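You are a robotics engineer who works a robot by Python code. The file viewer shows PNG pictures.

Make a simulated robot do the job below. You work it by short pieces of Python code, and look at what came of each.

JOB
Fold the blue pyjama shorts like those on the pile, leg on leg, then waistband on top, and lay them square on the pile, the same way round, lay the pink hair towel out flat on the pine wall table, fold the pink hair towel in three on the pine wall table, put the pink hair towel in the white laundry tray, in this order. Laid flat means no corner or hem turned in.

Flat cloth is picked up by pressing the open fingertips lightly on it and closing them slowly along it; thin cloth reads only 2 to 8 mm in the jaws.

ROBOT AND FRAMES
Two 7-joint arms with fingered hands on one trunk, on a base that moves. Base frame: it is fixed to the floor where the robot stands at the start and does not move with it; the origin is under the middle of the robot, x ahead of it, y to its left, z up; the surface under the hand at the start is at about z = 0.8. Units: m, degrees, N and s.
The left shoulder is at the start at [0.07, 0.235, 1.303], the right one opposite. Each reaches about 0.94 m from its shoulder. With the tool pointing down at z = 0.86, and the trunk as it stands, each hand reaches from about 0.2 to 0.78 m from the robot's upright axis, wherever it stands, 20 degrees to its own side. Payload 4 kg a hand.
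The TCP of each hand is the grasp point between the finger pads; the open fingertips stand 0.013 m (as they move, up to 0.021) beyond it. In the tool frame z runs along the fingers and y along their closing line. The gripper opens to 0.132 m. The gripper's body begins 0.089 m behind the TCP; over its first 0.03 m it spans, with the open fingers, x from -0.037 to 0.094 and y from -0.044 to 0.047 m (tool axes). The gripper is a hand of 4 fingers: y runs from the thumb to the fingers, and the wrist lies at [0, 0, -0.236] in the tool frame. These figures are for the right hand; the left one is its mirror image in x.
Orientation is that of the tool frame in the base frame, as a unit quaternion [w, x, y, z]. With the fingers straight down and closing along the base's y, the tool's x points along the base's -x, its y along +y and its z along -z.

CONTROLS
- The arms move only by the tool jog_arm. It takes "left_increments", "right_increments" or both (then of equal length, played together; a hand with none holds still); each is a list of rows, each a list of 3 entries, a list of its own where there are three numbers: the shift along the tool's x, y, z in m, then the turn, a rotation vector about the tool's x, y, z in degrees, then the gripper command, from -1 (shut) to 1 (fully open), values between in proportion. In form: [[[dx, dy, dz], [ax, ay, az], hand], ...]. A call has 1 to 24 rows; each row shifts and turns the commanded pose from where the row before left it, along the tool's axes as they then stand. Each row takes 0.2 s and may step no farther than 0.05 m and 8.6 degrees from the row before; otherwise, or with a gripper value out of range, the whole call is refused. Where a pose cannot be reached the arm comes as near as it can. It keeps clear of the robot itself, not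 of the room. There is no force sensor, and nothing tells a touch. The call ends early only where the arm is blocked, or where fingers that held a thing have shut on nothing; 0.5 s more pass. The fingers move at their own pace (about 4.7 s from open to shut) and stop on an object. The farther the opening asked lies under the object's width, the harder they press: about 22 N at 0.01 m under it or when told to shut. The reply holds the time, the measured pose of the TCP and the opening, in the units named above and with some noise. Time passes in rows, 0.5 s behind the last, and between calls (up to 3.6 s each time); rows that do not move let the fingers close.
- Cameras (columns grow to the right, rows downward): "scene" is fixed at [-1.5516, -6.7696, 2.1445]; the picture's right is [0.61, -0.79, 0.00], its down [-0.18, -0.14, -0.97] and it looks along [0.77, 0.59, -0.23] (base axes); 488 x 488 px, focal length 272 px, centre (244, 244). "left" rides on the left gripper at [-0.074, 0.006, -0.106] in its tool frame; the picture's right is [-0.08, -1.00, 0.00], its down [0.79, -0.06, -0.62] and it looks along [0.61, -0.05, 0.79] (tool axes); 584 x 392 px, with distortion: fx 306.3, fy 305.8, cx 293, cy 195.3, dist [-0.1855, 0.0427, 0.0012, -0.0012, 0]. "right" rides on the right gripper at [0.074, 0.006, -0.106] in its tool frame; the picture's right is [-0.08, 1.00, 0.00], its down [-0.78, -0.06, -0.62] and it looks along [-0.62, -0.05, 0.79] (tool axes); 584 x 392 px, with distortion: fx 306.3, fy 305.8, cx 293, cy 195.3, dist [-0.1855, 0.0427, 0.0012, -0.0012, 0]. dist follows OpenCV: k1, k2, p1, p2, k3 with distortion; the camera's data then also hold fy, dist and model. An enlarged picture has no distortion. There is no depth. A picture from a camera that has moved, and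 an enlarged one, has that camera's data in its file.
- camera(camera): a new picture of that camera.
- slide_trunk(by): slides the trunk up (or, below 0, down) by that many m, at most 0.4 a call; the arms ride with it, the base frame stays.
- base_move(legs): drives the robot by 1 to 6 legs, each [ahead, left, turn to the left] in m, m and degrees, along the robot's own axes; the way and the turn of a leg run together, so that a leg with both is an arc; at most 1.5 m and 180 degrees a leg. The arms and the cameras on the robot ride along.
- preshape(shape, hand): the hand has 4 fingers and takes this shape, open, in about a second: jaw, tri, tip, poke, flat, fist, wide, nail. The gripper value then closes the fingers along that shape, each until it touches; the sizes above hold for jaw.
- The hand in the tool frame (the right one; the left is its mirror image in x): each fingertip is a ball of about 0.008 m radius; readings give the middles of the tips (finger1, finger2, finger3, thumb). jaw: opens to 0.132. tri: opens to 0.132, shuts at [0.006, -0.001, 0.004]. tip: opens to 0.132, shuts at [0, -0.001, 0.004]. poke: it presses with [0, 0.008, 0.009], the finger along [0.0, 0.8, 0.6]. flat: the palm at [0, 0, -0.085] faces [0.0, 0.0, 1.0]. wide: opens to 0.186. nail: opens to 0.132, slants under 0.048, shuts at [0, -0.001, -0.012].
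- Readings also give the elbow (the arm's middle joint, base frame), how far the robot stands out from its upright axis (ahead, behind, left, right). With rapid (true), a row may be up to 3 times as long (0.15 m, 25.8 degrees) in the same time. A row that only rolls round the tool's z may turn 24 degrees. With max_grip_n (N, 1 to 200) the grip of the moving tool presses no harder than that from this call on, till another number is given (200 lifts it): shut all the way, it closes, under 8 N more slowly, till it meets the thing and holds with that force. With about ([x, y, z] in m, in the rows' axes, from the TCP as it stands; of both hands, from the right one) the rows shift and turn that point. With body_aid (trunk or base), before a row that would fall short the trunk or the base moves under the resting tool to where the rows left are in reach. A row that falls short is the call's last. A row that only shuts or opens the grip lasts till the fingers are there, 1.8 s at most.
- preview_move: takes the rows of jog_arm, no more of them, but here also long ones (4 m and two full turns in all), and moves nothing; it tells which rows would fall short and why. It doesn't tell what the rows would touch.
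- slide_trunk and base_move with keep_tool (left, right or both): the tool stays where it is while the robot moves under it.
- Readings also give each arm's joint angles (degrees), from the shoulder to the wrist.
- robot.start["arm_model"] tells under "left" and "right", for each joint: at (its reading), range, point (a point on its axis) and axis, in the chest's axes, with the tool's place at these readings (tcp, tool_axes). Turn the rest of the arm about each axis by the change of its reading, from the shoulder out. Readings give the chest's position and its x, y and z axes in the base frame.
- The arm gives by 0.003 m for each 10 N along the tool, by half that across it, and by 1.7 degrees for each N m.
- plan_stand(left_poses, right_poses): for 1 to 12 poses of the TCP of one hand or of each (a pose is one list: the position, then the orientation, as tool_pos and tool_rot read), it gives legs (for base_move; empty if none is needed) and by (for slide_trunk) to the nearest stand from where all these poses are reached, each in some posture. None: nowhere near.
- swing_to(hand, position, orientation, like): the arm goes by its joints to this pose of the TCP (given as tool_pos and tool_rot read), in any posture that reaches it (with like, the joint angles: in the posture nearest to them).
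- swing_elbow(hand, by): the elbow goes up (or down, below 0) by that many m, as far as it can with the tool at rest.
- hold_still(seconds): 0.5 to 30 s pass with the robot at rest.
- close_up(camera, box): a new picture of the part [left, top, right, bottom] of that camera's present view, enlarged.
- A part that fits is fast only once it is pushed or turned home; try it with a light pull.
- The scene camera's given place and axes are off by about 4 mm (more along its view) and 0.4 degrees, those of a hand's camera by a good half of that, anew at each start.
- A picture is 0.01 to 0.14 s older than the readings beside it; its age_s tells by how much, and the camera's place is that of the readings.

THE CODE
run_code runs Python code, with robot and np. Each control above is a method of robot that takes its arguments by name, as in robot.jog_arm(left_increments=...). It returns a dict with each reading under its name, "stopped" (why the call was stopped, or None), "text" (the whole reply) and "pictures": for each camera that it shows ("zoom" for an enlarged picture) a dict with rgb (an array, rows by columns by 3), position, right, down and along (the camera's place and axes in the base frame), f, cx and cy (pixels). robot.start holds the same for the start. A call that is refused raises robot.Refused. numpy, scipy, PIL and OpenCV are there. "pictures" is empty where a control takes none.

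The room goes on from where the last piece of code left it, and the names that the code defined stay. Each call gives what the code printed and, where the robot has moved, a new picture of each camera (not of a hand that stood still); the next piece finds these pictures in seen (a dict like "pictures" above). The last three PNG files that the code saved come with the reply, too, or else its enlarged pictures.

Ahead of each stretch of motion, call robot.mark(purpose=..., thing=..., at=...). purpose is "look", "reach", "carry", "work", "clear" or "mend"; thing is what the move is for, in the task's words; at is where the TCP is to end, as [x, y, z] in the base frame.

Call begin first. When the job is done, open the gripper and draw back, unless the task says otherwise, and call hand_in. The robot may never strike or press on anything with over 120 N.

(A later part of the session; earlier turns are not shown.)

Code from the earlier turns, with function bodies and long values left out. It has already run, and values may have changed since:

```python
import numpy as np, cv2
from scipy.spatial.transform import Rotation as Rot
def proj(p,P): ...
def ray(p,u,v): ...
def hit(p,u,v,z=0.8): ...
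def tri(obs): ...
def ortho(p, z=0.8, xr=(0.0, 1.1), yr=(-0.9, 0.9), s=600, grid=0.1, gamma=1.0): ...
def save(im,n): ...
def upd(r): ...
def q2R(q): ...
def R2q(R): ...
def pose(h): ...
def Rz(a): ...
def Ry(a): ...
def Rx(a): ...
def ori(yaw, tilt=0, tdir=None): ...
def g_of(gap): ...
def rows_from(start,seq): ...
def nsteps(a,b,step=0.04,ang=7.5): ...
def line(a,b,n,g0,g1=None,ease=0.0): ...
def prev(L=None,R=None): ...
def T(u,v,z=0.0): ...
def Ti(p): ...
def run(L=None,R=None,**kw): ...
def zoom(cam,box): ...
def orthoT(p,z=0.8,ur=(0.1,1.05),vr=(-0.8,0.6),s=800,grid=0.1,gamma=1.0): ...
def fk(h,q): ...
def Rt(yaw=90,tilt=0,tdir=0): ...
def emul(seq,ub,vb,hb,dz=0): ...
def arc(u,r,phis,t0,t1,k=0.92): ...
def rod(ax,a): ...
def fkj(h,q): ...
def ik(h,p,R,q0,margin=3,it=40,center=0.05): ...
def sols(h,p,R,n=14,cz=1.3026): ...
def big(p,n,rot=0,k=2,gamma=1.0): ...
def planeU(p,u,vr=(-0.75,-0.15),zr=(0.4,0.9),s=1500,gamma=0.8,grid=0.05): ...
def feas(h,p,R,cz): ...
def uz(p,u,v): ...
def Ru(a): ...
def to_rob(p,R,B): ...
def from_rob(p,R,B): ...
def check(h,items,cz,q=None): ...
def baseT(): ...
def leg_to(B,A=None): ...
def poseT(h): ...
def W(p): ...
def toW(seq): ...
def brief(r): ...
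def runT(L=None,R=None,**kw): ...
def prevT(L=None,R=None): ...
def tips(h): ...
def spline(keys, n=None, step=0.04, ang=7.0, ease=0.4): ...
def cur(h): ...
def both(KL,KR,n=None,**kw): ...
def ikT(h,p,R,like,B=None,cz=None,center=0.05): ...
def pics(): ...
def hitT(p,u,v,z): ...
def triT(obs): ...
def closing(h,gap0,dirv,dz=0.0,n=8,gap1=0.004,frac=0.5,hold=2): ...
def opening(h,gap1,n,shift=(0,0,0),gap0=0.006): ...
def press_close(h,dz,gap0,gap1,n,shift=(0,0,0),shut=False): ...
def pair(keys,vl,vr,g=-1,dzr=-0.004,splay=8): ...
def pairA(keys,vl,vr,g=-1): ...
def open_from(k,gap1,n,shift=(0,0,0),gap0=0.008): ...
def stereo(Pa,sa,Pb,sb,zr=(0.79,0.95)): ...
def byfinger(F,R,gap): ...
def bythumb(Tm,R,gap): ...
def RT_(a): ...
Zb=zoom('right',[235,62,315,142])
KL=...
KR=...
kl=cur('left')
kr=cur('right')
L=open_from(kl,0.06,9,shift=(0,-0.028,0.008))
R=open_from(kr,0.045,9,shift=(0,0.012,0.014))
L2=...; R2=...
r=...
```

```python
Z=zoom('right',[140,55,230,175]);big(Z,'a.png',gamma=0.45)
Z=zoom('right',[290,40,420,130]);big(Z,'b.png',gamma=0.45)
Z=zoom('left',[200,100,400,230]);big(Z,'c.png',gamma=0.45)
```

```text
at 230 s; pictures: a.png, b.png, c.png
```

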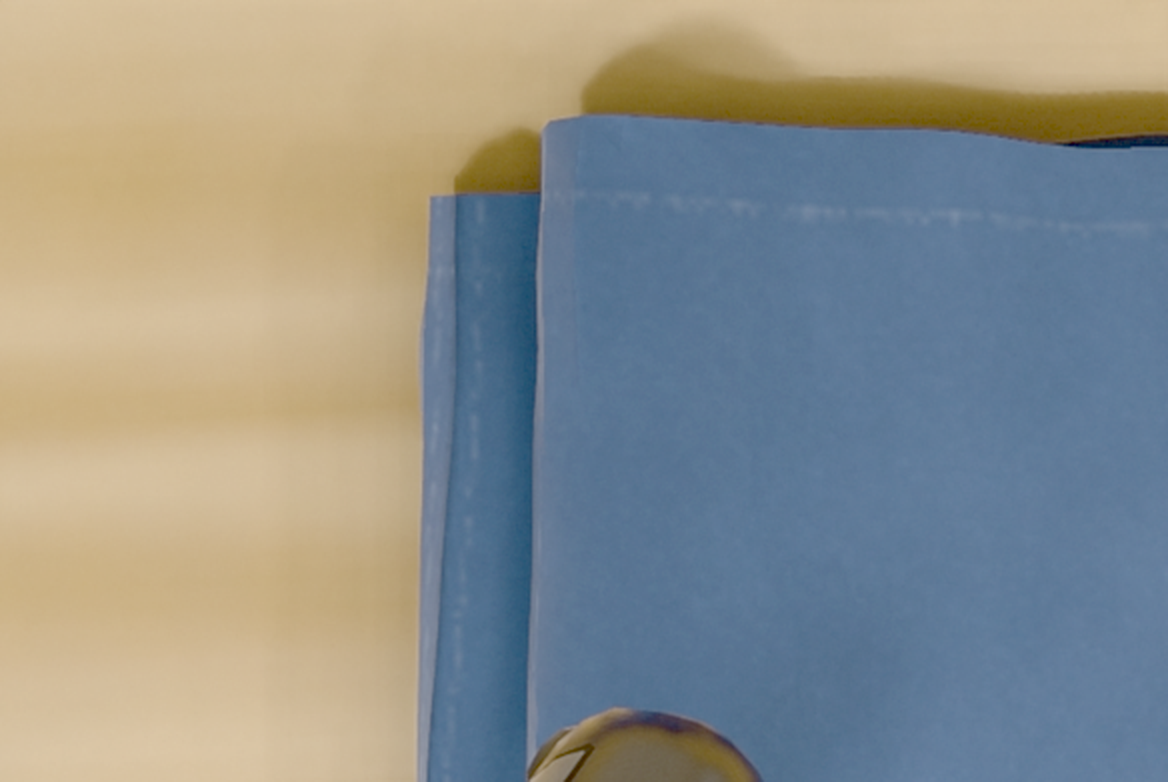

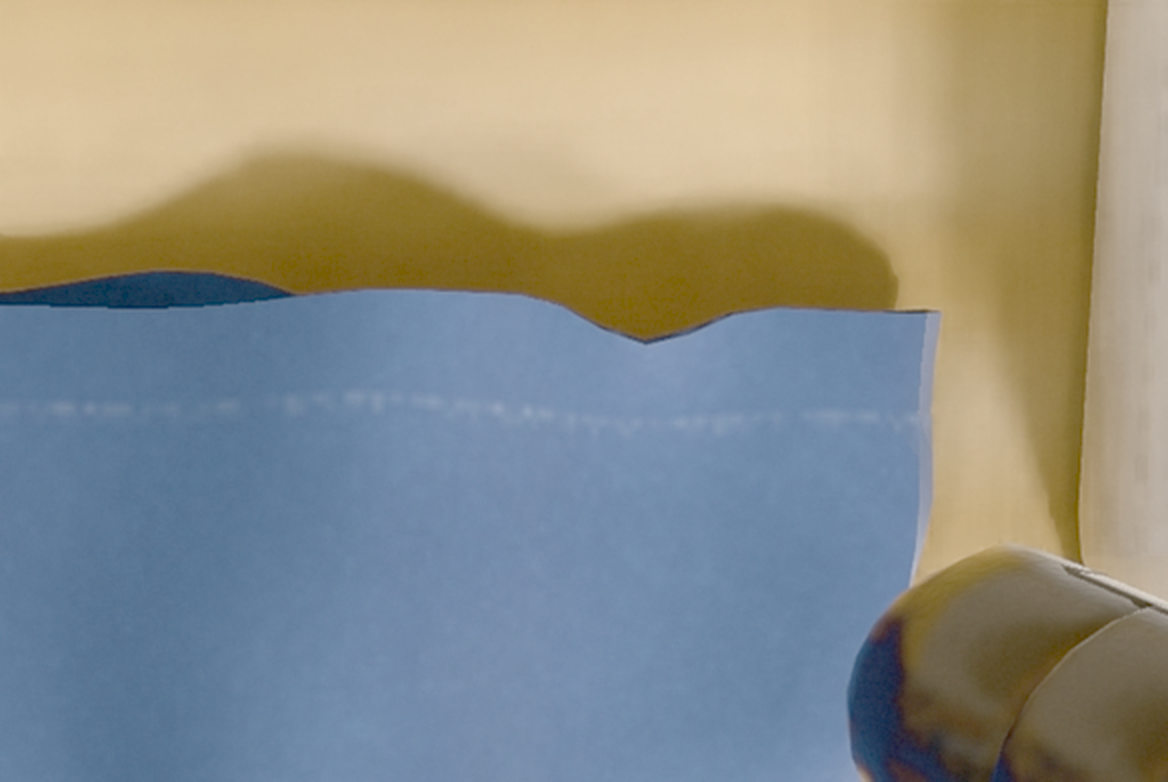

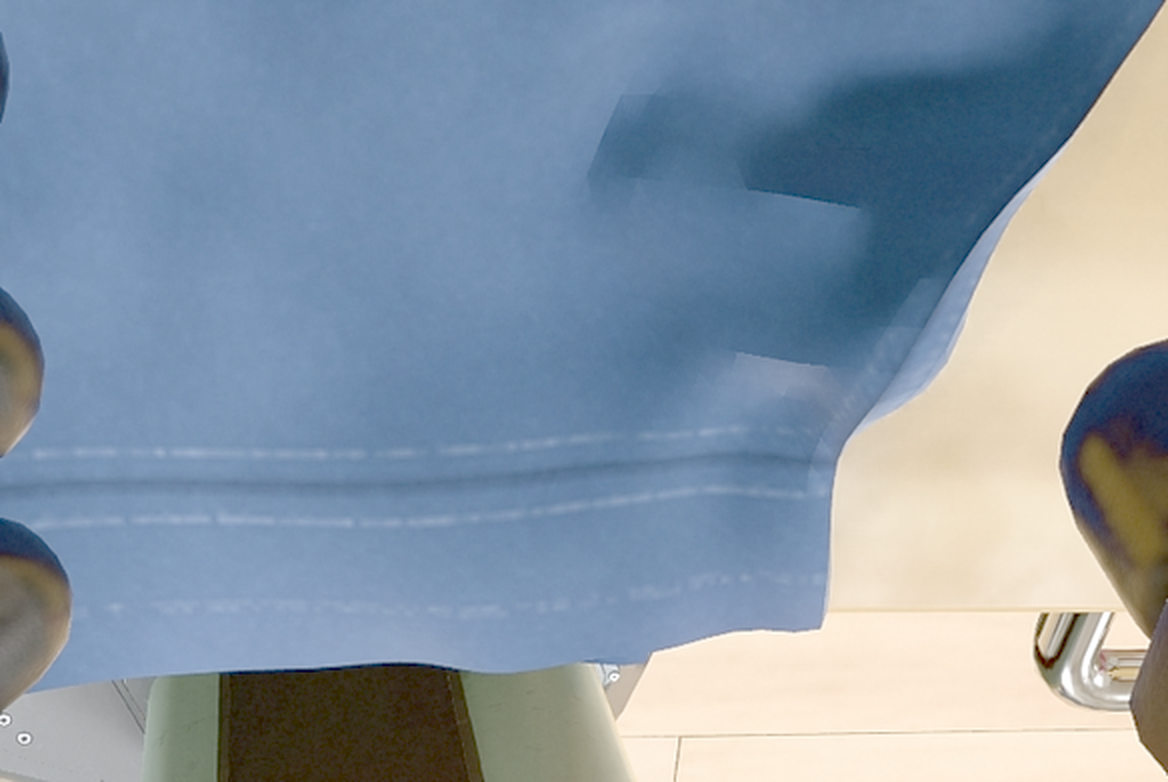

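```python
def oriS(h,lean,splay,yaw=0):
    R=ori(90,lean,0);y=R[:,1]
    for sgn in(1,-1):
        Q=Rot.from_rotvec(y*np.radians(splay)*sgn).as_matrix()@R
        if (Q[1,2]<=0)==(h=='left') or splay==0: return Rz(yaw)@Q
print(np.round(oriS('left',50,14),2))
for ub,cz in[(-0.2,1.26),(-0.2,1.2),(-0.17,1.26)]:
    B=(ub,-0.063,0);print('---',B,cz)
    for h,v in(('left',0.008),('right',-0.134)):
        check(h,[(np.array((u,v,z)),oriS(h,t,14),B) for u,z,t in[(0.19,0.83,50),(0.24,0.80,50),(0.2,0.92,40),(0.155,1.04,25),(0.215,1.05,15),(0.34,0.94,5),(0.455,0.83,0)]],cz)
```

```text
[[-0.19 -0.64  0.74]
 [-0.97  0.   -0.24]
 [ 0.16 -0.77 -0.62]]
--- (-0.2, -0.063, 0) 1.26
left [0.19 0.01 0.83] err 0.000 [  85.   13. -142.  133.  -42.  -89.    5.] elb [0.21 0.23 1.21] wr [0.01 0.07 0.98]
left [0.24 0.01 0.8 ] err 0.013 [  82.   -1. -144.  121.  -81.  -82.   51.] elb [0.21 0.15 1.19] wr [0.05 0.06 0.95]
left [0.2  0.01 0.92] err 0.019 [  90.   21. -116.  141.  -81.  -61.   27.] elb [0.2  0.27 1.25] wr [0.07 0.06 1.09]
left [0.16 0.01 1.04] err 0.058 [107.  29. -89. 141. -81.  -5.  20.] elb [0.17 0.31 1.35] wr [0.12 0.03 1.26]
left [0.22 0.01 1.05] err 0.000 [107.  39. -90. 137. -76.   0.   9.] elb [0.15 0.37 1.35] wr [0.16 0.07 1.27]
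left [0.34 0.01 0.94] err 0.000 [ 94.  32. -99. 101. -68.   2. -21.] elb [0.18 0.33 1.28] wr [0.32 0.07 1.17]
left [0.46 0.01 0.83] err 0.000 [  85.   12. -108.   52.  -62.   17.  -45.] elb [0.21 0.22 1.22] wr [0.45 0.07 1.06]
right [ 0.19 -0.13  0.83] err 0.000 [  85.   13. -142.  133.  -43.  -89.    6.] elb [ 0.21 -0.36  1.21] wr [ 0.01 -0.19  0.98]
right [ 0.24 -0.13  0.8 ] err 0.014 [  82.   -1. -144.  121.  -81.  -83.   51.] elb [ 0.21 -0.28  1.19] wr [ 0.05 -0.18  0.95]
right [ 0.2  -0.13  0.92] err 0.020 [  89.   22. -115.  141.  -81.  -61.   26.] elb [ 0.2  -0.4   1.24] wr [ 0.07 -0.18  1.09]
right [ 0.16 -0.13  1.04] err 0.058 [107.  29. -89. 141. -81.  -5.  20.] elb [ 0.17 -0.44  1.35] wr [ 0.12 -0.16  1.26]
right [ 0.22 -0.13  1.05] err 0.000 [107.  39. -89. 138. -76.   0.   9.] elb [ 0.15 -0.49  1.35] wr [ 0.16 -0.19  1.27]
right [ 0.34 -0.13  0.94] err 0.000 [ 94.  32. -99. 101. -68.   2. -21.] elb [ 0.18 -0.46  1.28] wr [ 0.32 -0.19  1.17]
right [ 0.46 -0.13  0.83] err 0.000 [  85.   12. -108.   52.  -62.   17.  -46.] elb [ 0.21 -0.34  1.22] wr [ 0.45 -0.19  1.06]
--- (-0.2, -0.063, 0) 1.2
left no start [0.39 0.07 0.83]
left [0.24 0.01 0.8 ] err 0.000 [  97.    5. -144.  132.  -56.  -77.   28.] elb [0.22 0.18 1.22] wr [0.06 0.06 0.95]
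left [0.2  0.01 0.92] err 0.049 [  99.   21. -108.  141.  -81.  -44.   26.] elb [0.2  0.27 1.24] wr [0.1  0.04 1.09]
left [0.16 0.01 1.04] err 0.052 [117.  31. -83. 141. -81.   8.  21.] elb [0.15 0.33 1.35] wr [0.11 0.03 1.27]
left [0.22 0.01 1.05] err 0.000 [115.  39. -86. 136. -77.  11.  10.] elb [0.13 0.37 1.33] wr [0.16 0.07 1.27]
left [0.34 0.01 0.94] err 0.000 [101.  32. -98. 103. -71.   9. -18.] elb [0.17 0.33 1.26] wr [0.32 0.07 1.17]
left [0.46 0.01 0.83] err 0.000 [  91.   14. -108.   59.  -65.   20.  -41.] elb [0.21 0.23 1.2 ] wr [0.45 0.07 1.06]
right no start [ 0.39 -0.07  0.83]
right [ 0.24 -0.13  0.8 ] err 0.000 [  97.    4. -144.  132.  -57.  -77.   30.] elb [ 0.22 -0.3   1.22] wr [ 0.06 -0.19  0.95]
right [ 0.2  -0.13  0.92] err 0.049 [  99.   22. -108.  141.  -81.  -45.   25.] elb [ 0.2  -0.4   1.24] wr [ 0.1  -0.16  1.09]
right [ 0.16 -0.13  1.04] err 0.053 [117.  31. -83. 141. -81.   8.  20.] elb [ 0.15 -0.45  1.35] wr [ 0.11 -0.16  1.27]
right [ 0.22 -0.13  1.05] err 0.000 [115.  39. -86. 136. -77.  11.  10.] elb [ 0.13 -0.49  1.33] wr [ 0.16 -0.19  1.27]
right [ 0.34 -0.13  0.94] err 0.000 [101.  32. -98. 103. -71.   9. -18.] elb [ 0.17 -0.46  1.26] wr [ 0.32 -0.19  1.17]
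right [ 0.46 -0.13  0.83] err 0.000 [  91.   14. -108.   59.  -65.   20.  -42.] elb [ 0.21 -0.35  1.2 ] wr [ 0.45 -0.19  1.06]
--- (-0.17, -0.063, 0) 1.26
left [0.19 0.01 0.83] err 0.000 [  80.   15. -141.  135.  -38.  -94.   -2.] elb [0.23 0.24 1.18] wr [0.01 0.07 0.98]
left [0.24 0.01 0.8 ] err 0.000 [  82.    3. -144.  125.  -68.  -85.   37.] elb [0.24 0.17 1.19] wr [0.06 0.06 0.95]
left [0.2  0.01 0.92] err 0.038 [ 100.    0. -131.  141.  -81.  -60.   54.] elb [0.25 0.15 1.3 ] wr [0.08 0.04 1.07]
left [0.16 0.01 1.04] err 0.078 [109.  24. -90. 141. -81.  -2.  26.] elb [0.21 0.29 1.37] wr [0.14 0.01 1.26]
left [0.22 0.01 1.05] err 0.008 [103.  37. -83. 141. -81.   1.  14.] elb [0.19 0.36 1.33] wr [0.16 0.06 1.27]
left [0.34 0.01 0.94] err 0.000 [ 90.  34. -93. 108. -72.  -1. -18.] elb [0.2  0.34 1.26] wr [0.32 0.07 1.17]
left [0.46 0.01 0.83] err 0.000 [  82.   18. -101.   63.  -64.    9.  -43.] elb [0.24 0.25 1.21] wr [0.45 0.07 1.06]
right [ 0.19 -0.13  0.83] err 0.000 [  80.   16. -141.  135.  -39.  -94.   -1.] elb [ 0.23 -0.37  1.18] wr [ 0.01 -0.19  0.98]
right [ 0.24 -0.13  0.8 ] err 0.000 [  82.    3. -144.  125.  -69.  -86.   38.] elb [ 0.24 -0.3   1.19] wr [ 0.06 -0.19  0.95]
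right [ 0.2  -0.13  0.92] err 0.039 [ 100.    1. -131.  141.  -81.  -60.   53.] elb [ 0.25 -0.28  1.3 ] wr [ 0.08 -0.17  1.07]
right [ 0.16 -0.13  1.04] err 0.079 [109.  24. -90. 141. -81.  -2.  25.] elb [ 0.21 -0.41  1.37] wr [ 0.14 -0.14  1.26]
right [ 0.22 -0.13  1.05] err 0.009 [103.  38. -83. 141. -81.   1.  14.] elb [ 0.19 -0.48  1.33] wr [ 0.17 -0.19  1.27]
right [ 0.34 -0.13  0.94] err 0.000 [ 90.  35. -93. 108. -72.  -1. -18.] elb [ 0.2  -0.47  1.26] wr [ 0.32 -0.19  1.17]
right [ 0.46 -0.13  0.83] err 0.000 [  82.   18. -101.   63.  -64.    9.  -43.] elb [ 0.24 -0.37  1.21] wr [ 0.45 -0.19  1.06]
at 230 s; pictures: none, as the robot has not moved
```

```python
for ub,cz,sp in[(-0.3,1.26,14),(-0.3,1.2,14),(-0.3,1.26,20),(-0.34,1.2,16)]:
    B=(ub,-0.063,0);print('---',B,cz,sp)
    for h,v in(('left',0.008),):
        check(h,[(np.array((u,v,z)),oriS(h,t,sp),B) for u,z,t in[(0.20,0.82,45),(0.24,0.80,45),(0.2,0.92,35),(0.16,1.04,20),(0.215,1.05,15),(0.34,0.94,15),(0.455,0.84,22)]],cz)
```

```text
--- (-0.3, -0.063, 0) 1.26 14
left [0.2  0.01 0.82] err 0.000 [  80.   36. -130.  121.   -0.  -61.  -57.] elb [0.06 0.36 1.19] wr [0.04 0.07 0.98]
left [0.24 0.01 0.8 ] err 0.000 [  78.   35. -127.  113.   -2.  -55.  -57.] elb [0.06 0.35 1.18] wr [0.08 0.07 0.96]
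left [0.2  0.01 0.92] err 0.000 [  85.   39. -102.  129.  -60.  -45.  -16.] elb [0.06 0.37 1.23] wr [0.07 0.07 1.11]
left [0.16 0.01 1.04] err 0.000 [102.  39. -89. 132. -77.  -8.   2.] elb [0.05 0.37 1.32] wr [0.08 0.07 1.26]
left [0.22 0.01 1.05] err 0.000 [103.  37. -91. 117. -75.   1. -10.] elb [0.06 0.36 1.33] wr [0.16 0.07 1.27]
left [0.34 0.01 0.94] err 0.000 [ 92.  28. -99.  86. -63.  -3. -33.] elb [0.09 0.31 1.27] wr [0.28 0.07 1.16]
left [0.46 0.01 0.84] err 0.000 [  82.   14. -104.   52.  -47.    1.  -52.] elb [0.11 0.23 1.2 ] wr [0.37 0.07 1.05]
--- (-0.3, -0.063, 0) 1.2 14
left [0.2  0.01 0.82] err 0.000 [  86.   38. -122.  128.  -26.  -62.  -38.] elb [0.06 0.37 1.17] wr [0.04 0.07 0.98]
left [0.24 0.01 0.8 ] err 0.000 [  85.   37. -123.  120.  -19.  -56.  -45.] elb [0.06 0.36 1.16] wr [0.08 0.07 0.96]
left [0.2  0.01 0.92] err 0.000 [  97.   38. -102.  133.  -66.  -36.   -5.] elb [0.06 0.36 1.23] wr [0.07 0.07 1.11]
left [0.16 0.01 1.04] err 0.000 [114.  39. -91. 132. -75.   3.   4.] elb [0.03 0.37 1.32] wr [0.08 0.07 1.26]
left [0.22 0.01 1.05] err 0.000 [114.  36. -94. 116. -74.  10.  -8.] elb [0.04 0.35 1.32] wr [0.16 0.07 1.27]
left [0.34 0.01 0.94] err 0.000 [ 102.   27. -103.   88.  -64.    4.  -29.] elb [0.09 0.31 1.26] wr [0.28 0.07 1.16]
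left [0.46 0.01 0.84] err 0.000 [  90.   15. -108.   58.  -49.    4.  -45.] elb [0.11 0.24 1.19] wr [0.37 0.07 1.05]
--- (-0.3, -0.063, 0) 1.26 20
left [0.2  0.01 0.82] err 0.000 [  74.   43. -126.  121.   10.  -52.  -73.] elb [0.03 0.39 1.17] wr [0.04 0.09 0.98]
left [0.24 0.01 0.8 ] err 0.000 [  72.   41. -123.  113.    6.  -46.  -70.] elb [0.03 0.38 1.16] wr [0.08 0.09 0.96]
left [0.2  0.01 0.92] err 0.000 [  86.   46. -106.  130.  -44.  -41.  -30.] elb [0.03 0.4  1.23] wr [0.07 0.09 1.1 ]
left [0.16 0.01 1.04] err 0.000 [105.  45. -94. 134. -67.  -7.  -4.] elb [0.03 0.4  1.33] wr [0.08 0.09 1.25]
left [0.22 0.01 1.05] err 0.000 [105.  42. -95. 119. -67.   2. -13.] elb [0.04 0.38 1.33] wr [0.16 0.09 1.26]
left [0.34 0.01 0.94] err 0.000 [  93.   31. -101.   88.  -56.    2.  -35.] elb [0.08 0.33 1.27] wr [0.28 0.09 1.15]
left [0.46 0.01 0.84] err 0.000 [  82.   16. -106.   53.  -41.    7.  -52.] elb [0.11 0.24 1.2 ] wr [0.37 0.09 1.05]
--- (-0.34, -0.063, 0) 1.2 16
left [0.2  0.01 0.82] err 0.000 [  86.   40. -121.  123.  -20.  -53.  -46.] elb [0.01 0.38 1.17] wr [0.04 0.07 0.98]
left [0.24 0.01 0.8 ] err 0.000 [  84.   38. -120.  114.  -16.  -48.  -50.] elb [0.02 0.37 1.15] wr [0.08 0.07 0.96]
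left [0.2  0.01 0.92] err 0.000 [  97.   40. -103.  126.  -58.  -32.  -17.] elb [0.01 0.38 1.23] wr [0.07 0.07 1.11]
left [0.16 0.01 1.04] err 0.000 [112.  40. -92. 124. -73.   3.  -5.] elb [-0.    0.37  1.31] wr [0.08 0.07 1.25]
left [0.22 0.01 1.05] err 0.000 [113.  35. -95. 108. -72.  11. -16.] elb [0.01 0.35 1.31] wr [0.16 0.07 1.27]
left [0.34 0.01 0.94] err 0.000 [ 101.   24. -103.   78.  -62.    9.  -35.] elb [0.05 0.29 1.26] wr [0.28 0.07 1.16]
left [0.46 0.01 0.84] err 0.000 [  88.    8. -110.   39.  -47.   15.  -52.] elb [0.08 0.19 1.18] wr [0.37 0.07 1.05]
at 230 s; pictures: none, as the robot has not moved
```

```python
robot.mark(purpose='work',thing='blue pyjama shorts, slide the waistband over the table edge',at=W((0.335,-0.055,0.819)))
g=g_of(0.11);Rl=ori(0)
L,_=both([cur('left'),((0.375,-0.06,0.885),Ru(-3)@ori(0,3),g_of(0.10)),((0.381,-0.055,0.835),Rl,g)],None,n=8)
L+=[(np.array((0.381,-0.055,0.824)),Rl,g),(np.array((0.381,-0.055,0.8185)),Rl,g)]
L+=line(((0.381,-0.055,0.8185),Rl),((0.334,-0.055,0.8185),Rl),6,g,ease=0.6)
L+=[(np.array((0.334,-0.055,0.83)),Rl,g)]
L2,_=both([L[-1],((0.338,-0.045,0.87),ori(5,3,0),g_of(0.10)),((0.35,-0.01,0.93),ori(15,10,0),g_of(0.085))],None,n=6)
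r=prevT(L+L2,None);print(r['text'][:300])
if 'every row' in r['text']:
    r=runT(L+L2,None)
    PL,PR=pics()
    big(PL,'a.png',gamma=0.5);big(PR,'b.png',gamma=0.5)
    A=orthoT(PL,0.81,(0.15,0.8),(-0.35,0.2),1400,0.05,0.55);B=orthoT(PR,0.81,(0.15,0.8),(-0.35,0.2),1400,0.05,0.55);save(np.hstack([A,B]),'c.png')
```

```text
every row is in reach
left fingertips at the last pose, as now bent (base frame): [[0.319, 0.174, 0.927], [0.301, 0.161, 0.923], [0.283, 0.147, 0.918], [0.357, 0.085, 0.928]]
every row is in reach
left fingertips at the last pose, as now bent (base frame): [[0.319, 0.174, 0.927], [0.301, 0.161, 0.923], [0.283, 0.147, 0.918], [0.357, 0.085, 0.928]]
t 234.7 stopped None
  left uvz [ 0.3502 -0.0096  0.9305] z-axis [ 0.174  0.005 -0.985] y-axis [-0.255  0.966 -0.04 ] gap 0.0857 q [105.8, -7.1, -104.7, 126.0, -70.8, -6.6, -58.1] elb [0.34 0.24 1.35]
  right uvz [ 0.6311 -0.1402  1.0306] z-axis [ 0.372 -0.052 -0.927] y-axis [-0.001 -0.998  0.056] gap 0.0891 q [133.8, 46.6, -132.9, 127.2, -72.1, -3.7, -83.0] elb [ 0.49 -0.39  1.43]
  base [ 0.044 -0.072 24.6  ] chest z 1.2631
at 235 s; pictures: scene, right, left, a.png, b.png, c.png
```

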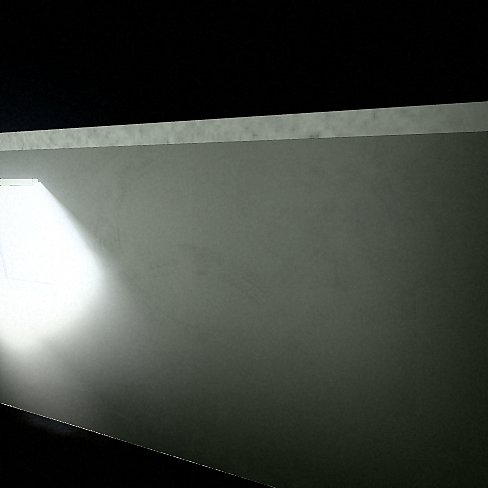

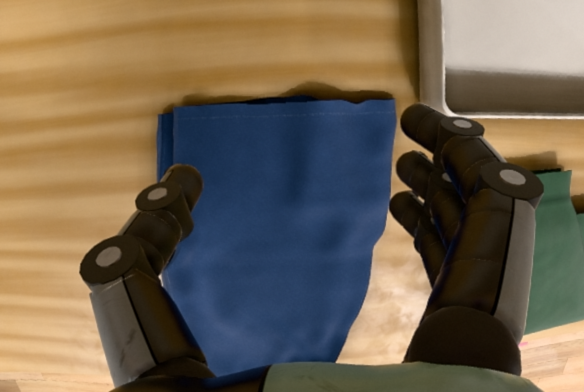

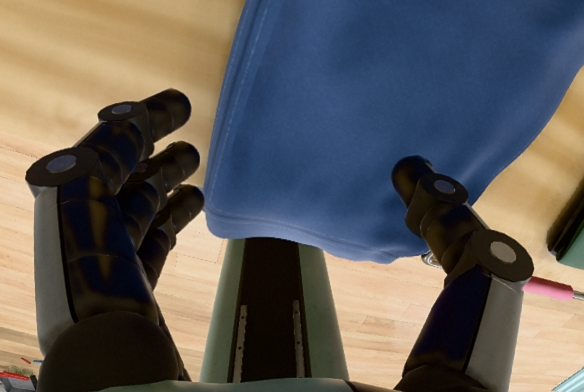

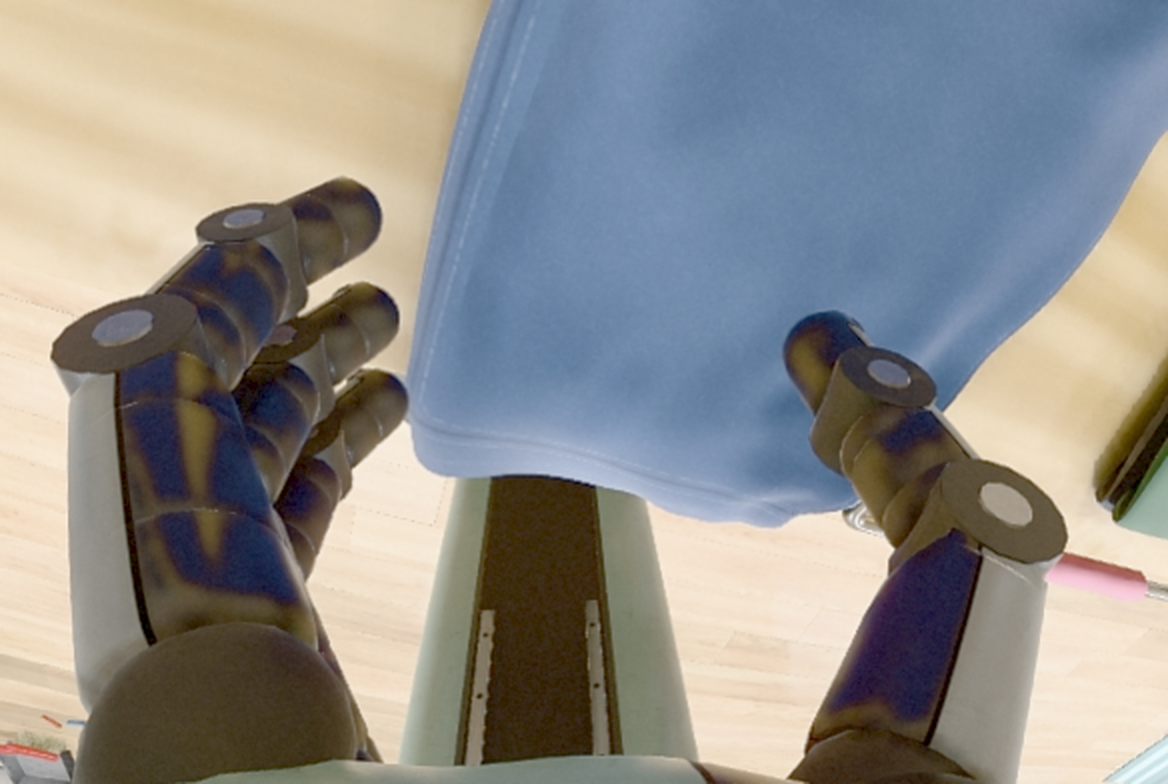

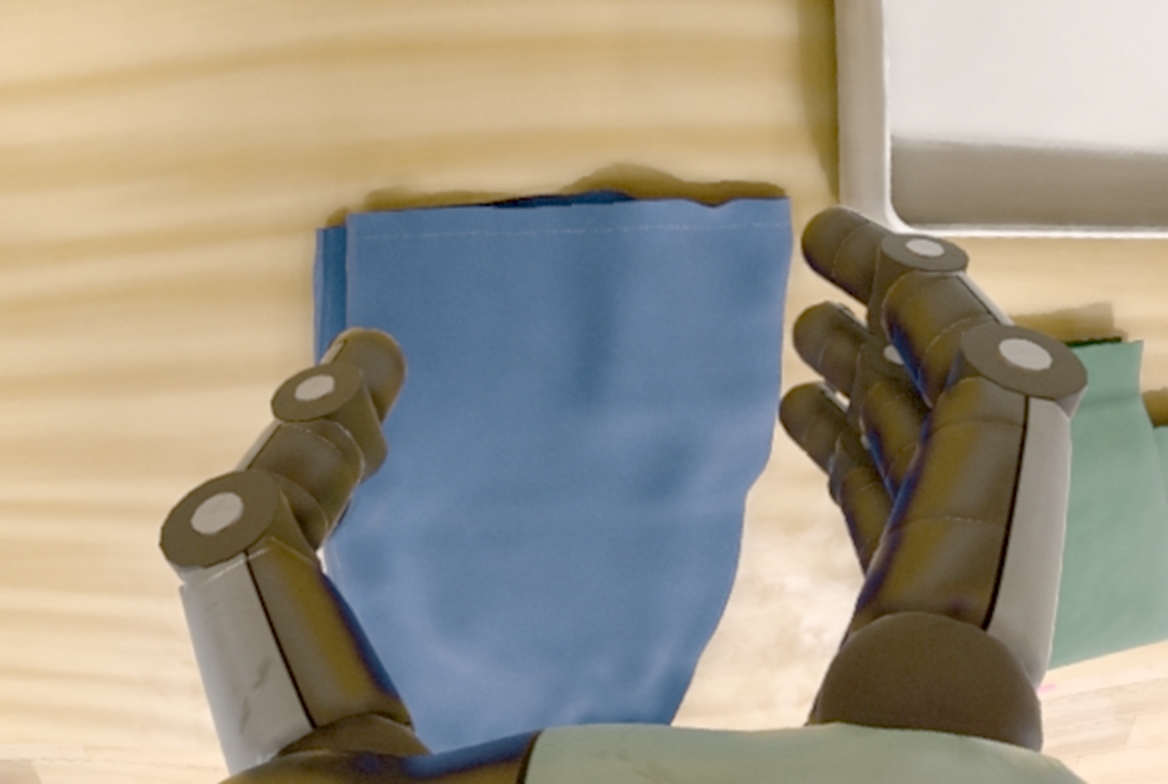

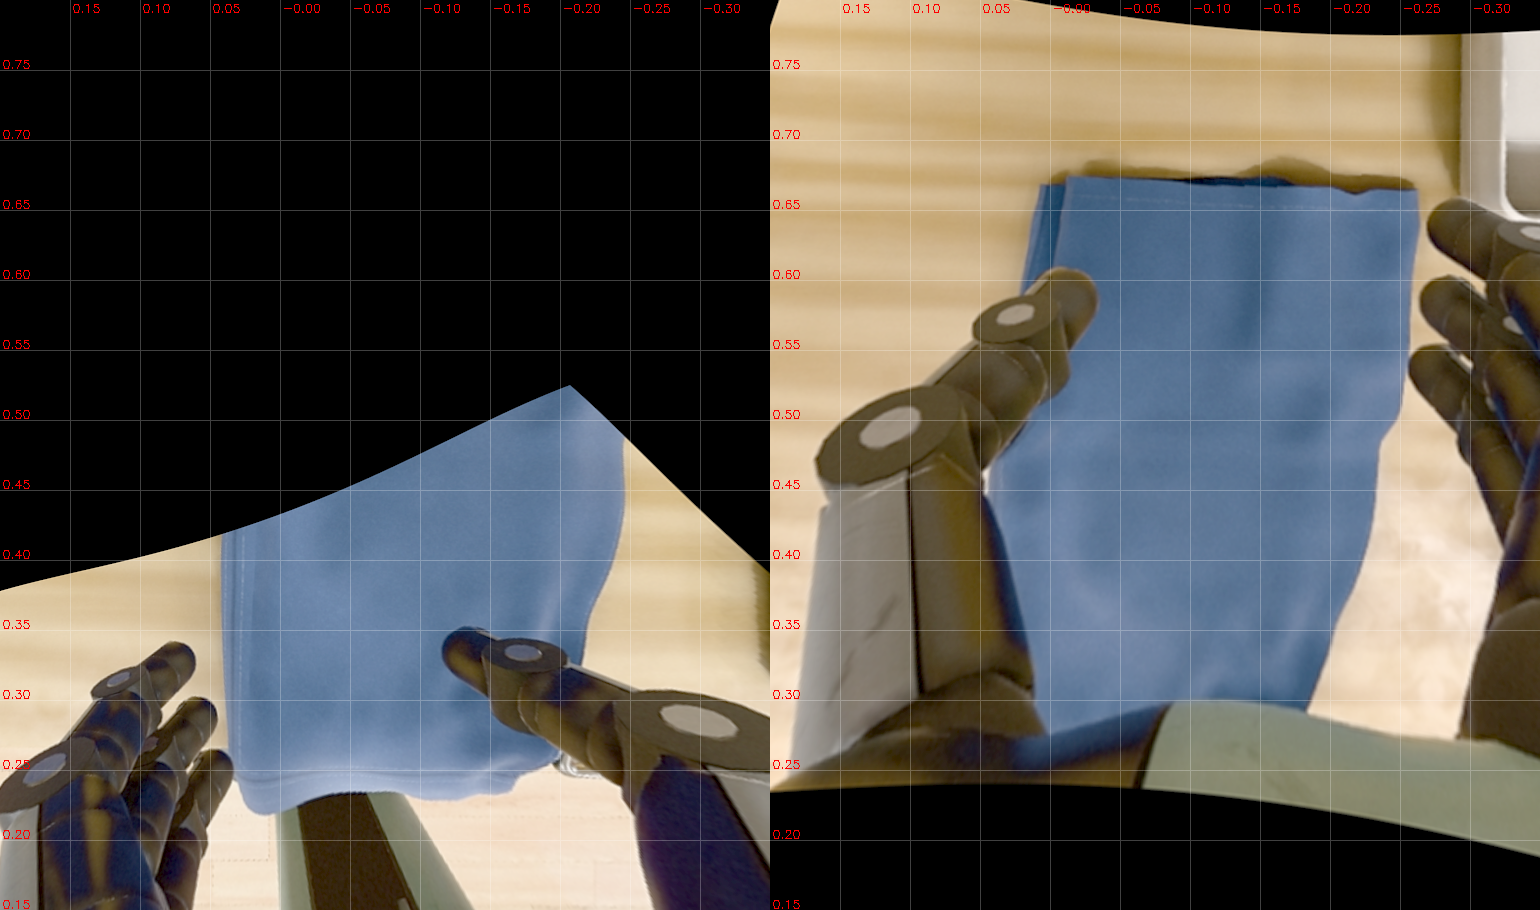

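```python
robot.mark(purpose='reach',thing='blue pyjama shorts, waistband',at=W((0.2,-0.063,0.81)))
PLtop,PRtop=PL,PR
r=upd(robot.base_move(legs=[leg_to((-0.3,-0.063,0))]));brief(r)
```

```text
t 237.4 stopped None
  left uvz [ 0.0031 -0.1361  0.9308] z-axis [ 0.163 -0.069 -0.984] y-axis [ 0.173  0.984 -0.04 ] gap 0.0847 q [105.7, -7.3, -104.7, 126.0, -70.8, -6.6, -58.1] elb [0.1  0.1  1.35]
  right uvz [ 0.2041 -0.3713  1.0312] z-axis [ 0.319 -0.202 -0.926] y-axis [-0.417 -0.907  0.054] gap 0.0891 q [133.8, 46.6, -132.9, 127.4, -72.1, -3.8, -82.9] elb [-0.03 -0.54  1.42]
  base [-0.298 -0.06   0.5  ] chest z 1.2632
at 237 s; pictures: scene, right, left
```

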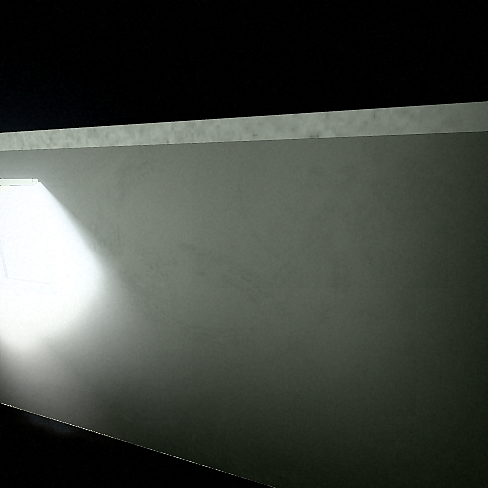

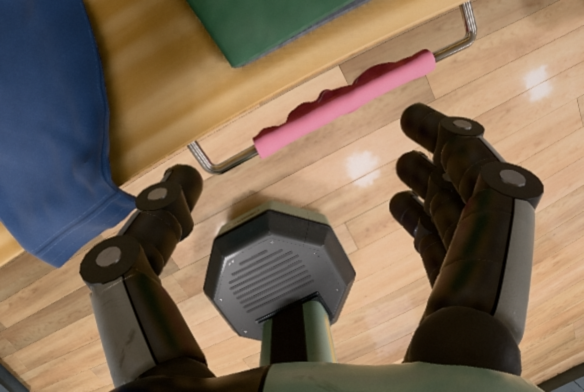

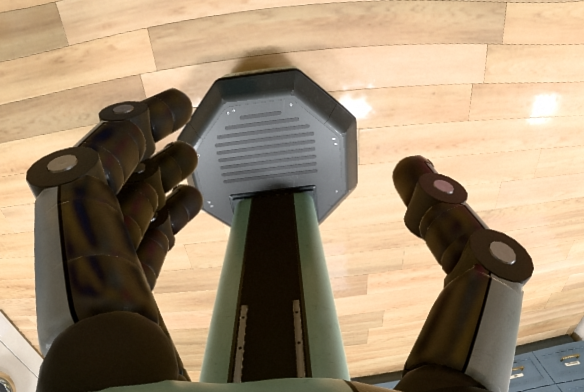

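```python
PRside=seen['right']
g=g_of(0.06)
KL=[cur('left'),((0.07,-0.01,0.92),oriS('left',25,10,-35),g_of(0.075)),((0.155,0.012,0.85),oriS('left',45,14),g)]
KR=[cur('right'),((0.175,-0.25,0.94),oriS('right',35,10,25),g_of(0.075)),((0.155,-0.138,0.847),oriS('right',45,14),g)]
L,R=both(KL,KR,n=13)
r=prevT(L,R);print(r['text'][:500],len(L))
if 'every row' in r['text']:
    r=runT(L,R)
    PL,PR=pics()
    big(PL,'a.png',rot=90,gamma=0.5);big(PR,'b.png',rot=-90,gamma=0.5)
```

```text
every row is in reach
left fingertips at the last pose, as now bent (base frame): [[0.107, 0.079, 0.806], [0.111, 0.057, 0.811], [0.116, 0.035, 0.815], [0.177, 0.084, 0.884]]
right fingertips at the last pose, as now bent (base frame): [[0.177, -0.099, 0.802], [0.164, -0.08, 0.805], [0.153, -0.061, 0.809], [0.234, -0.053, 0.882]]
every row is in reach
left fingertips at the last pose, as now bent (base frame): [[0.107, 0.079, 0.806], [0.111, 0.057, 0.811], [0.116, 0.035, 0.815], [0.177, 0.084, 0.884]]
right fingertips at the last pose, as now bent (base frame): [[0.177, -0.099, 0.802], [0.164, -0.08, 0.805], [0.153, -0.061, 0.809], [0.234, -0.053, 0.882]] 16
t 241.3 stopped None
  left uvz [0.1558 0.0121 0.85  ] z-axis [ 0.684 -0.242 -0.688] y-axis [-0.709  0.001 -0.706] gap 0.0606 q [76.9, 41.4, -129.2, 131.1, 9.6, -67.9, -70.9] elb [0.03 0.38 1.18]
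  right uvz [ 0.1564 -0.1366  0.8475] z-axis [ 0.683  0.239 -0.69 ] y-axis [-0.711 -0.001 -0.703] gap 0.0593 q [75.7, 41.5, -128.3, 130.8, 9.9, -68.6, -71.5] elb [ 0.04 -0.51  1.18]
  base [-0.299 -0.06   0.5  ] chest z 1.263
at 241 s; pictures: scene, right, left, a.png, b.png
```

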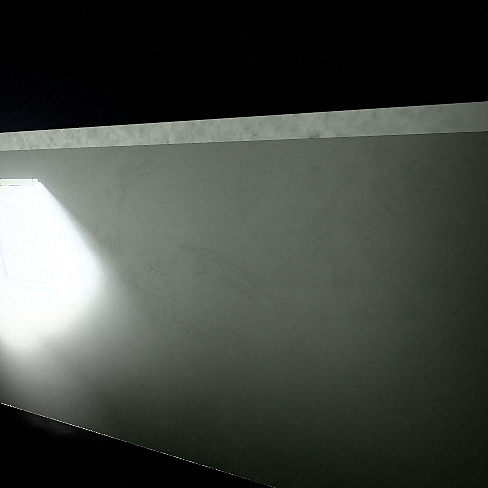

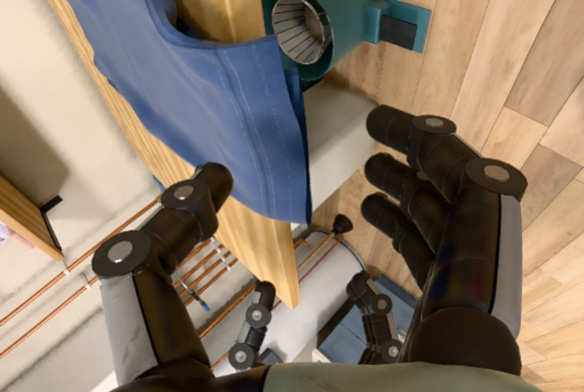

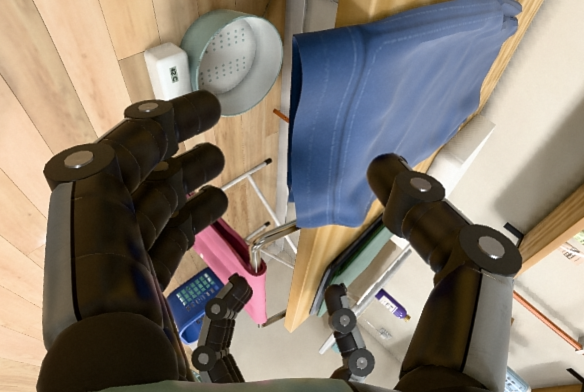

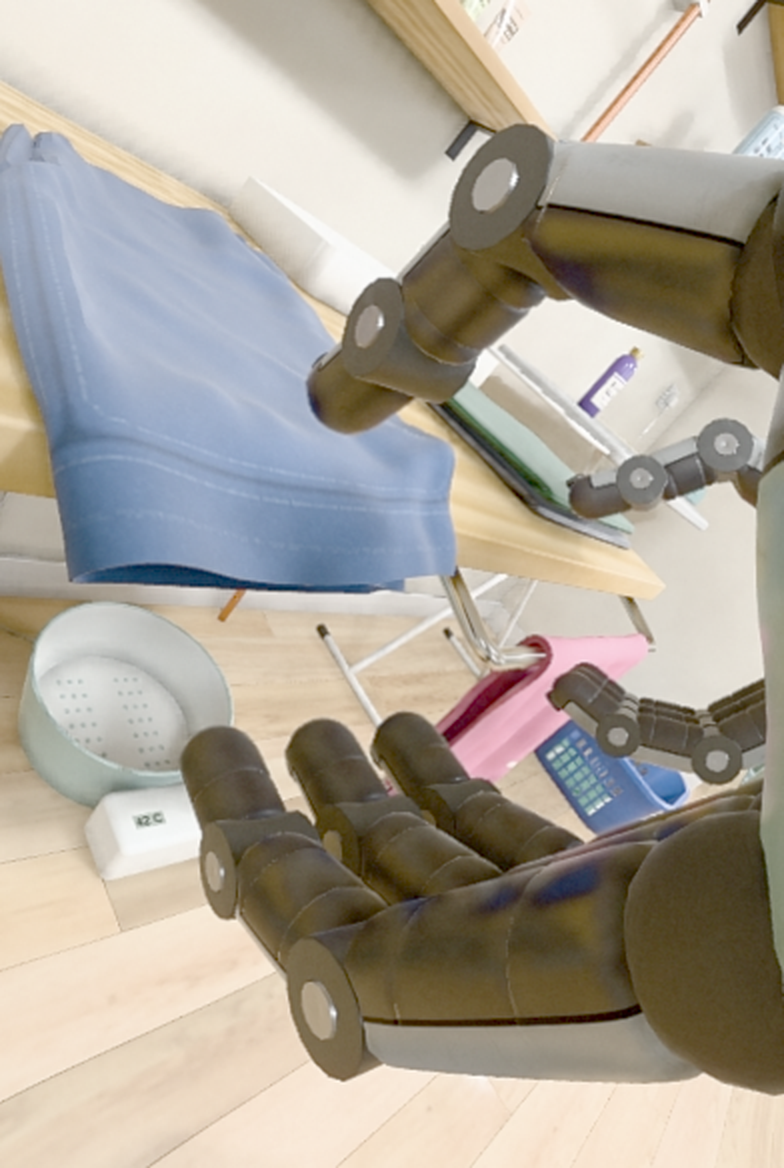

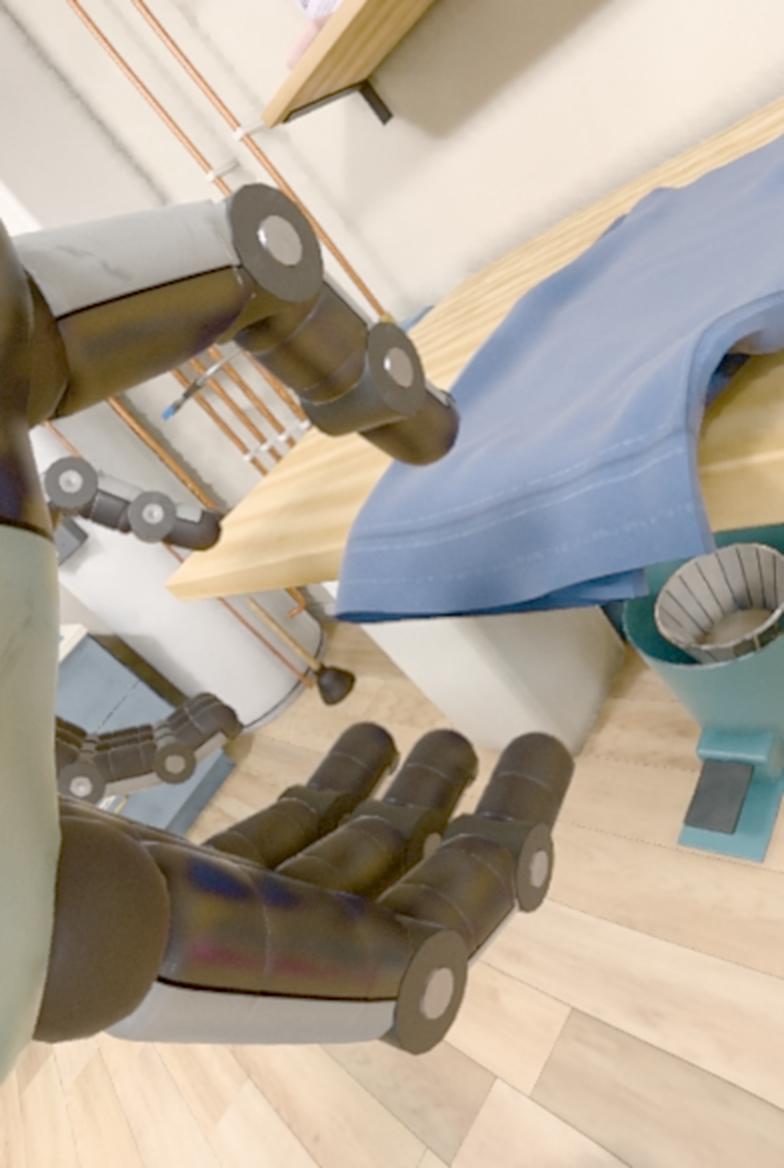

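```python
print('centre',triT([(PL,292,35),(PR,310,224)]))
print('top right',triT([(PL,298,228),(PR,276,35)]))
print('low right',triT([(PL,289,202),(PR,298,69)]))
print('seam right',triT([(PL,339,224),(PR,229,44)]))
print('seam centre',triT([(PL,356,27),(PR,268,219)]))
print('table corner L',triT([(PL,0,0),(PR,291,307)]) if 0 else '')
ZL=zoom('left',[250,0,430,250]);ZR=zoom('right',[150,10,330,250])
big(ZL,'a.png',rot=90,gamma=0.5);big(ZR,'b.png',rot=-90,gamma=0.5)
```

```text
centre (array([0.2137, 0.0345, 0.7838]), [array([-2.1, -0.1]), array([-1.1,  0.1])])
top right (array([ 0.2227, -0.1629,  0.798 ]), [array([-5. , -0.5]), array([-9.3,  1.4])])
low right (array([ 0.223 , -0.1345,  0.7819]), [array([-4.8, -0.3]), array([-7.4,  0.8])])
seam right (array([ 0.2516, -0.1562,  0.819 ]), [array([-11.6,  -2.6]), array([-20.,   6.])])
seam centre (array([0.2516, 0.0383, 0.8042]), [array([3.5, 0.8]), array([ 1.9, -0.5])])
table corner L
at 241 s; pictures: a.png, b.png
```

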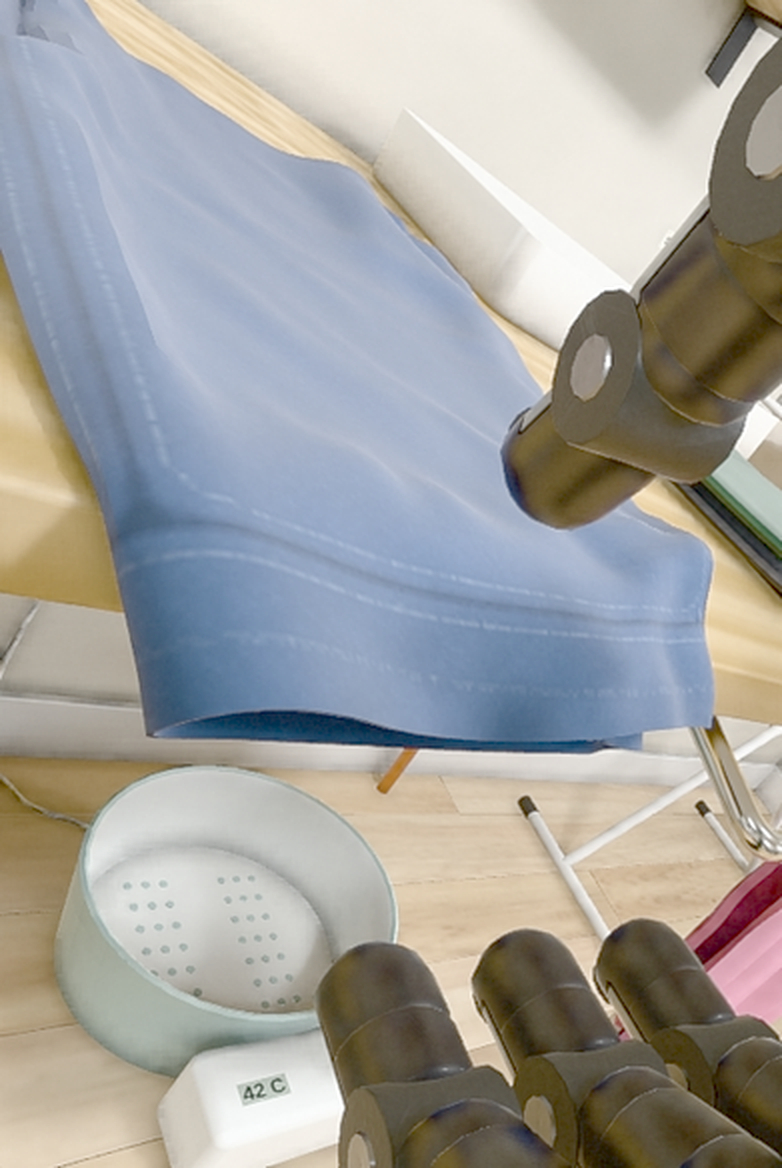

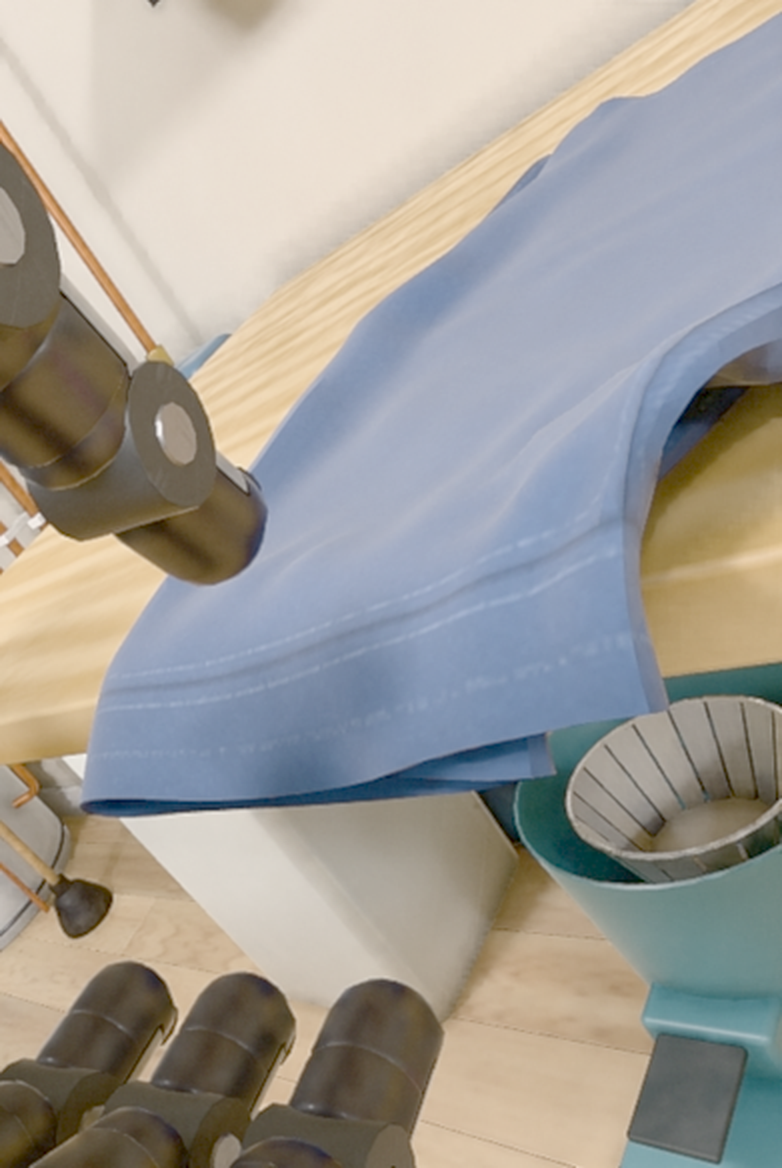

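```python
RLs=oriS('left',55,14);RRs=oriS('right',55,14)
vl,vr=0.011,-0.110
KL=[cur('left'),byfinger((0.185,vl,0.775),oriS('left',52,14),0.06),byfinger((0.215,vl,0.764),RLs,0.06),byfinger((0.24,vl,0.768),RLs,0.06)]
KR=[cur('right'),byfinger((0.185,vr-0.005,0.772),oriS('right',52,14),0.06),byfinger((0.215,vr,0.761),RRs,0.06),byfinger((0.24,vr,0.765),RRs,0.06)]
L,R=both(KL,KR,n=9)
r=prevT(L,R);print(r['text'][:500],len(L))
if 'every row' in r['text']:
    r=runT(L,R)
    PL,PR=pics();print(tips('left'),tips('right'))
    big(PL,'a.png',rot=90,gamma=0.5);big(PR,'b.png',rot=-90,gamma=0.5)
```

```text
every row is in reach
left fingertips at the last pose, as now bent (base frame): [[0.215, 0.123, 0.763], [0.219, 0.101, 0.768], [0.224, 0.079, 0.771], [0.259, 0.118, 0.833]]
right fingertips at the last pose, as now bent (base frame): [[0.277, -0.032, 0.762], [0.264, -0.013, 0.764], [0.251, 0.006, 0.767], [0.304, 0.003, 0.828]]
every row is in reach
left fingertips at the last pose, as now bent (base frame): [[0.215, 0.123, 0.763], [0.219, 0.101, 0.768], [0.224, 0.079, 0.771], [0.259, 0.118, 0.833]]
right fingertips at the last pose, as now bent (base frame): [[0.277, -0.032, 0.762], [0.264, -0.013, 0.764], [0.251, 0.006, 0.767], [0.304, 0.003, 0.828]] 9
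t 243.5 stopped None
  left uvz [0.2581 0.0135 0.802 ] z-axis [ 0.798 -0.24  -0.553] y-axis [-0.571 -0.004 -0.821] gap 0.0606 q [61.2, 38.7, -119.4, 109.2, 31.1, -54.1, -96.6] elb [0.01 0.37 1.11]
  right uvz [ 0.2577 -0.1117  0.798 ] z-axis [ 0.794  0.244 -0.557] y-axis [-0.575  0.004 -0.818] gap 0.0595 q [62.7, 34.0, -121.5, 107.5, 30.9, -57.4, -93.2] elb [ 0.03 -0.47  1.11]
  base [-0.299 -0.06   0.5  ] chest z 1.2635
[[ 0.2447  0.0349  0.7632]
 [ 0.2397  0.0126  0.768 ]
 [ 0.2372 -0.0105  0.7708]
 [ 0.2842  0.0137  0.8324]] [[ 0.2452 -0.1327  0.762 ]
 [ 0.2402 -0.1104  0.7638]
 [ 0.2346 -0.0884  0.7673]
 [ 0.2833 -0.1109  0.8274]]
at 244 s; pictures: scene, right, left, a.png, b.png
```

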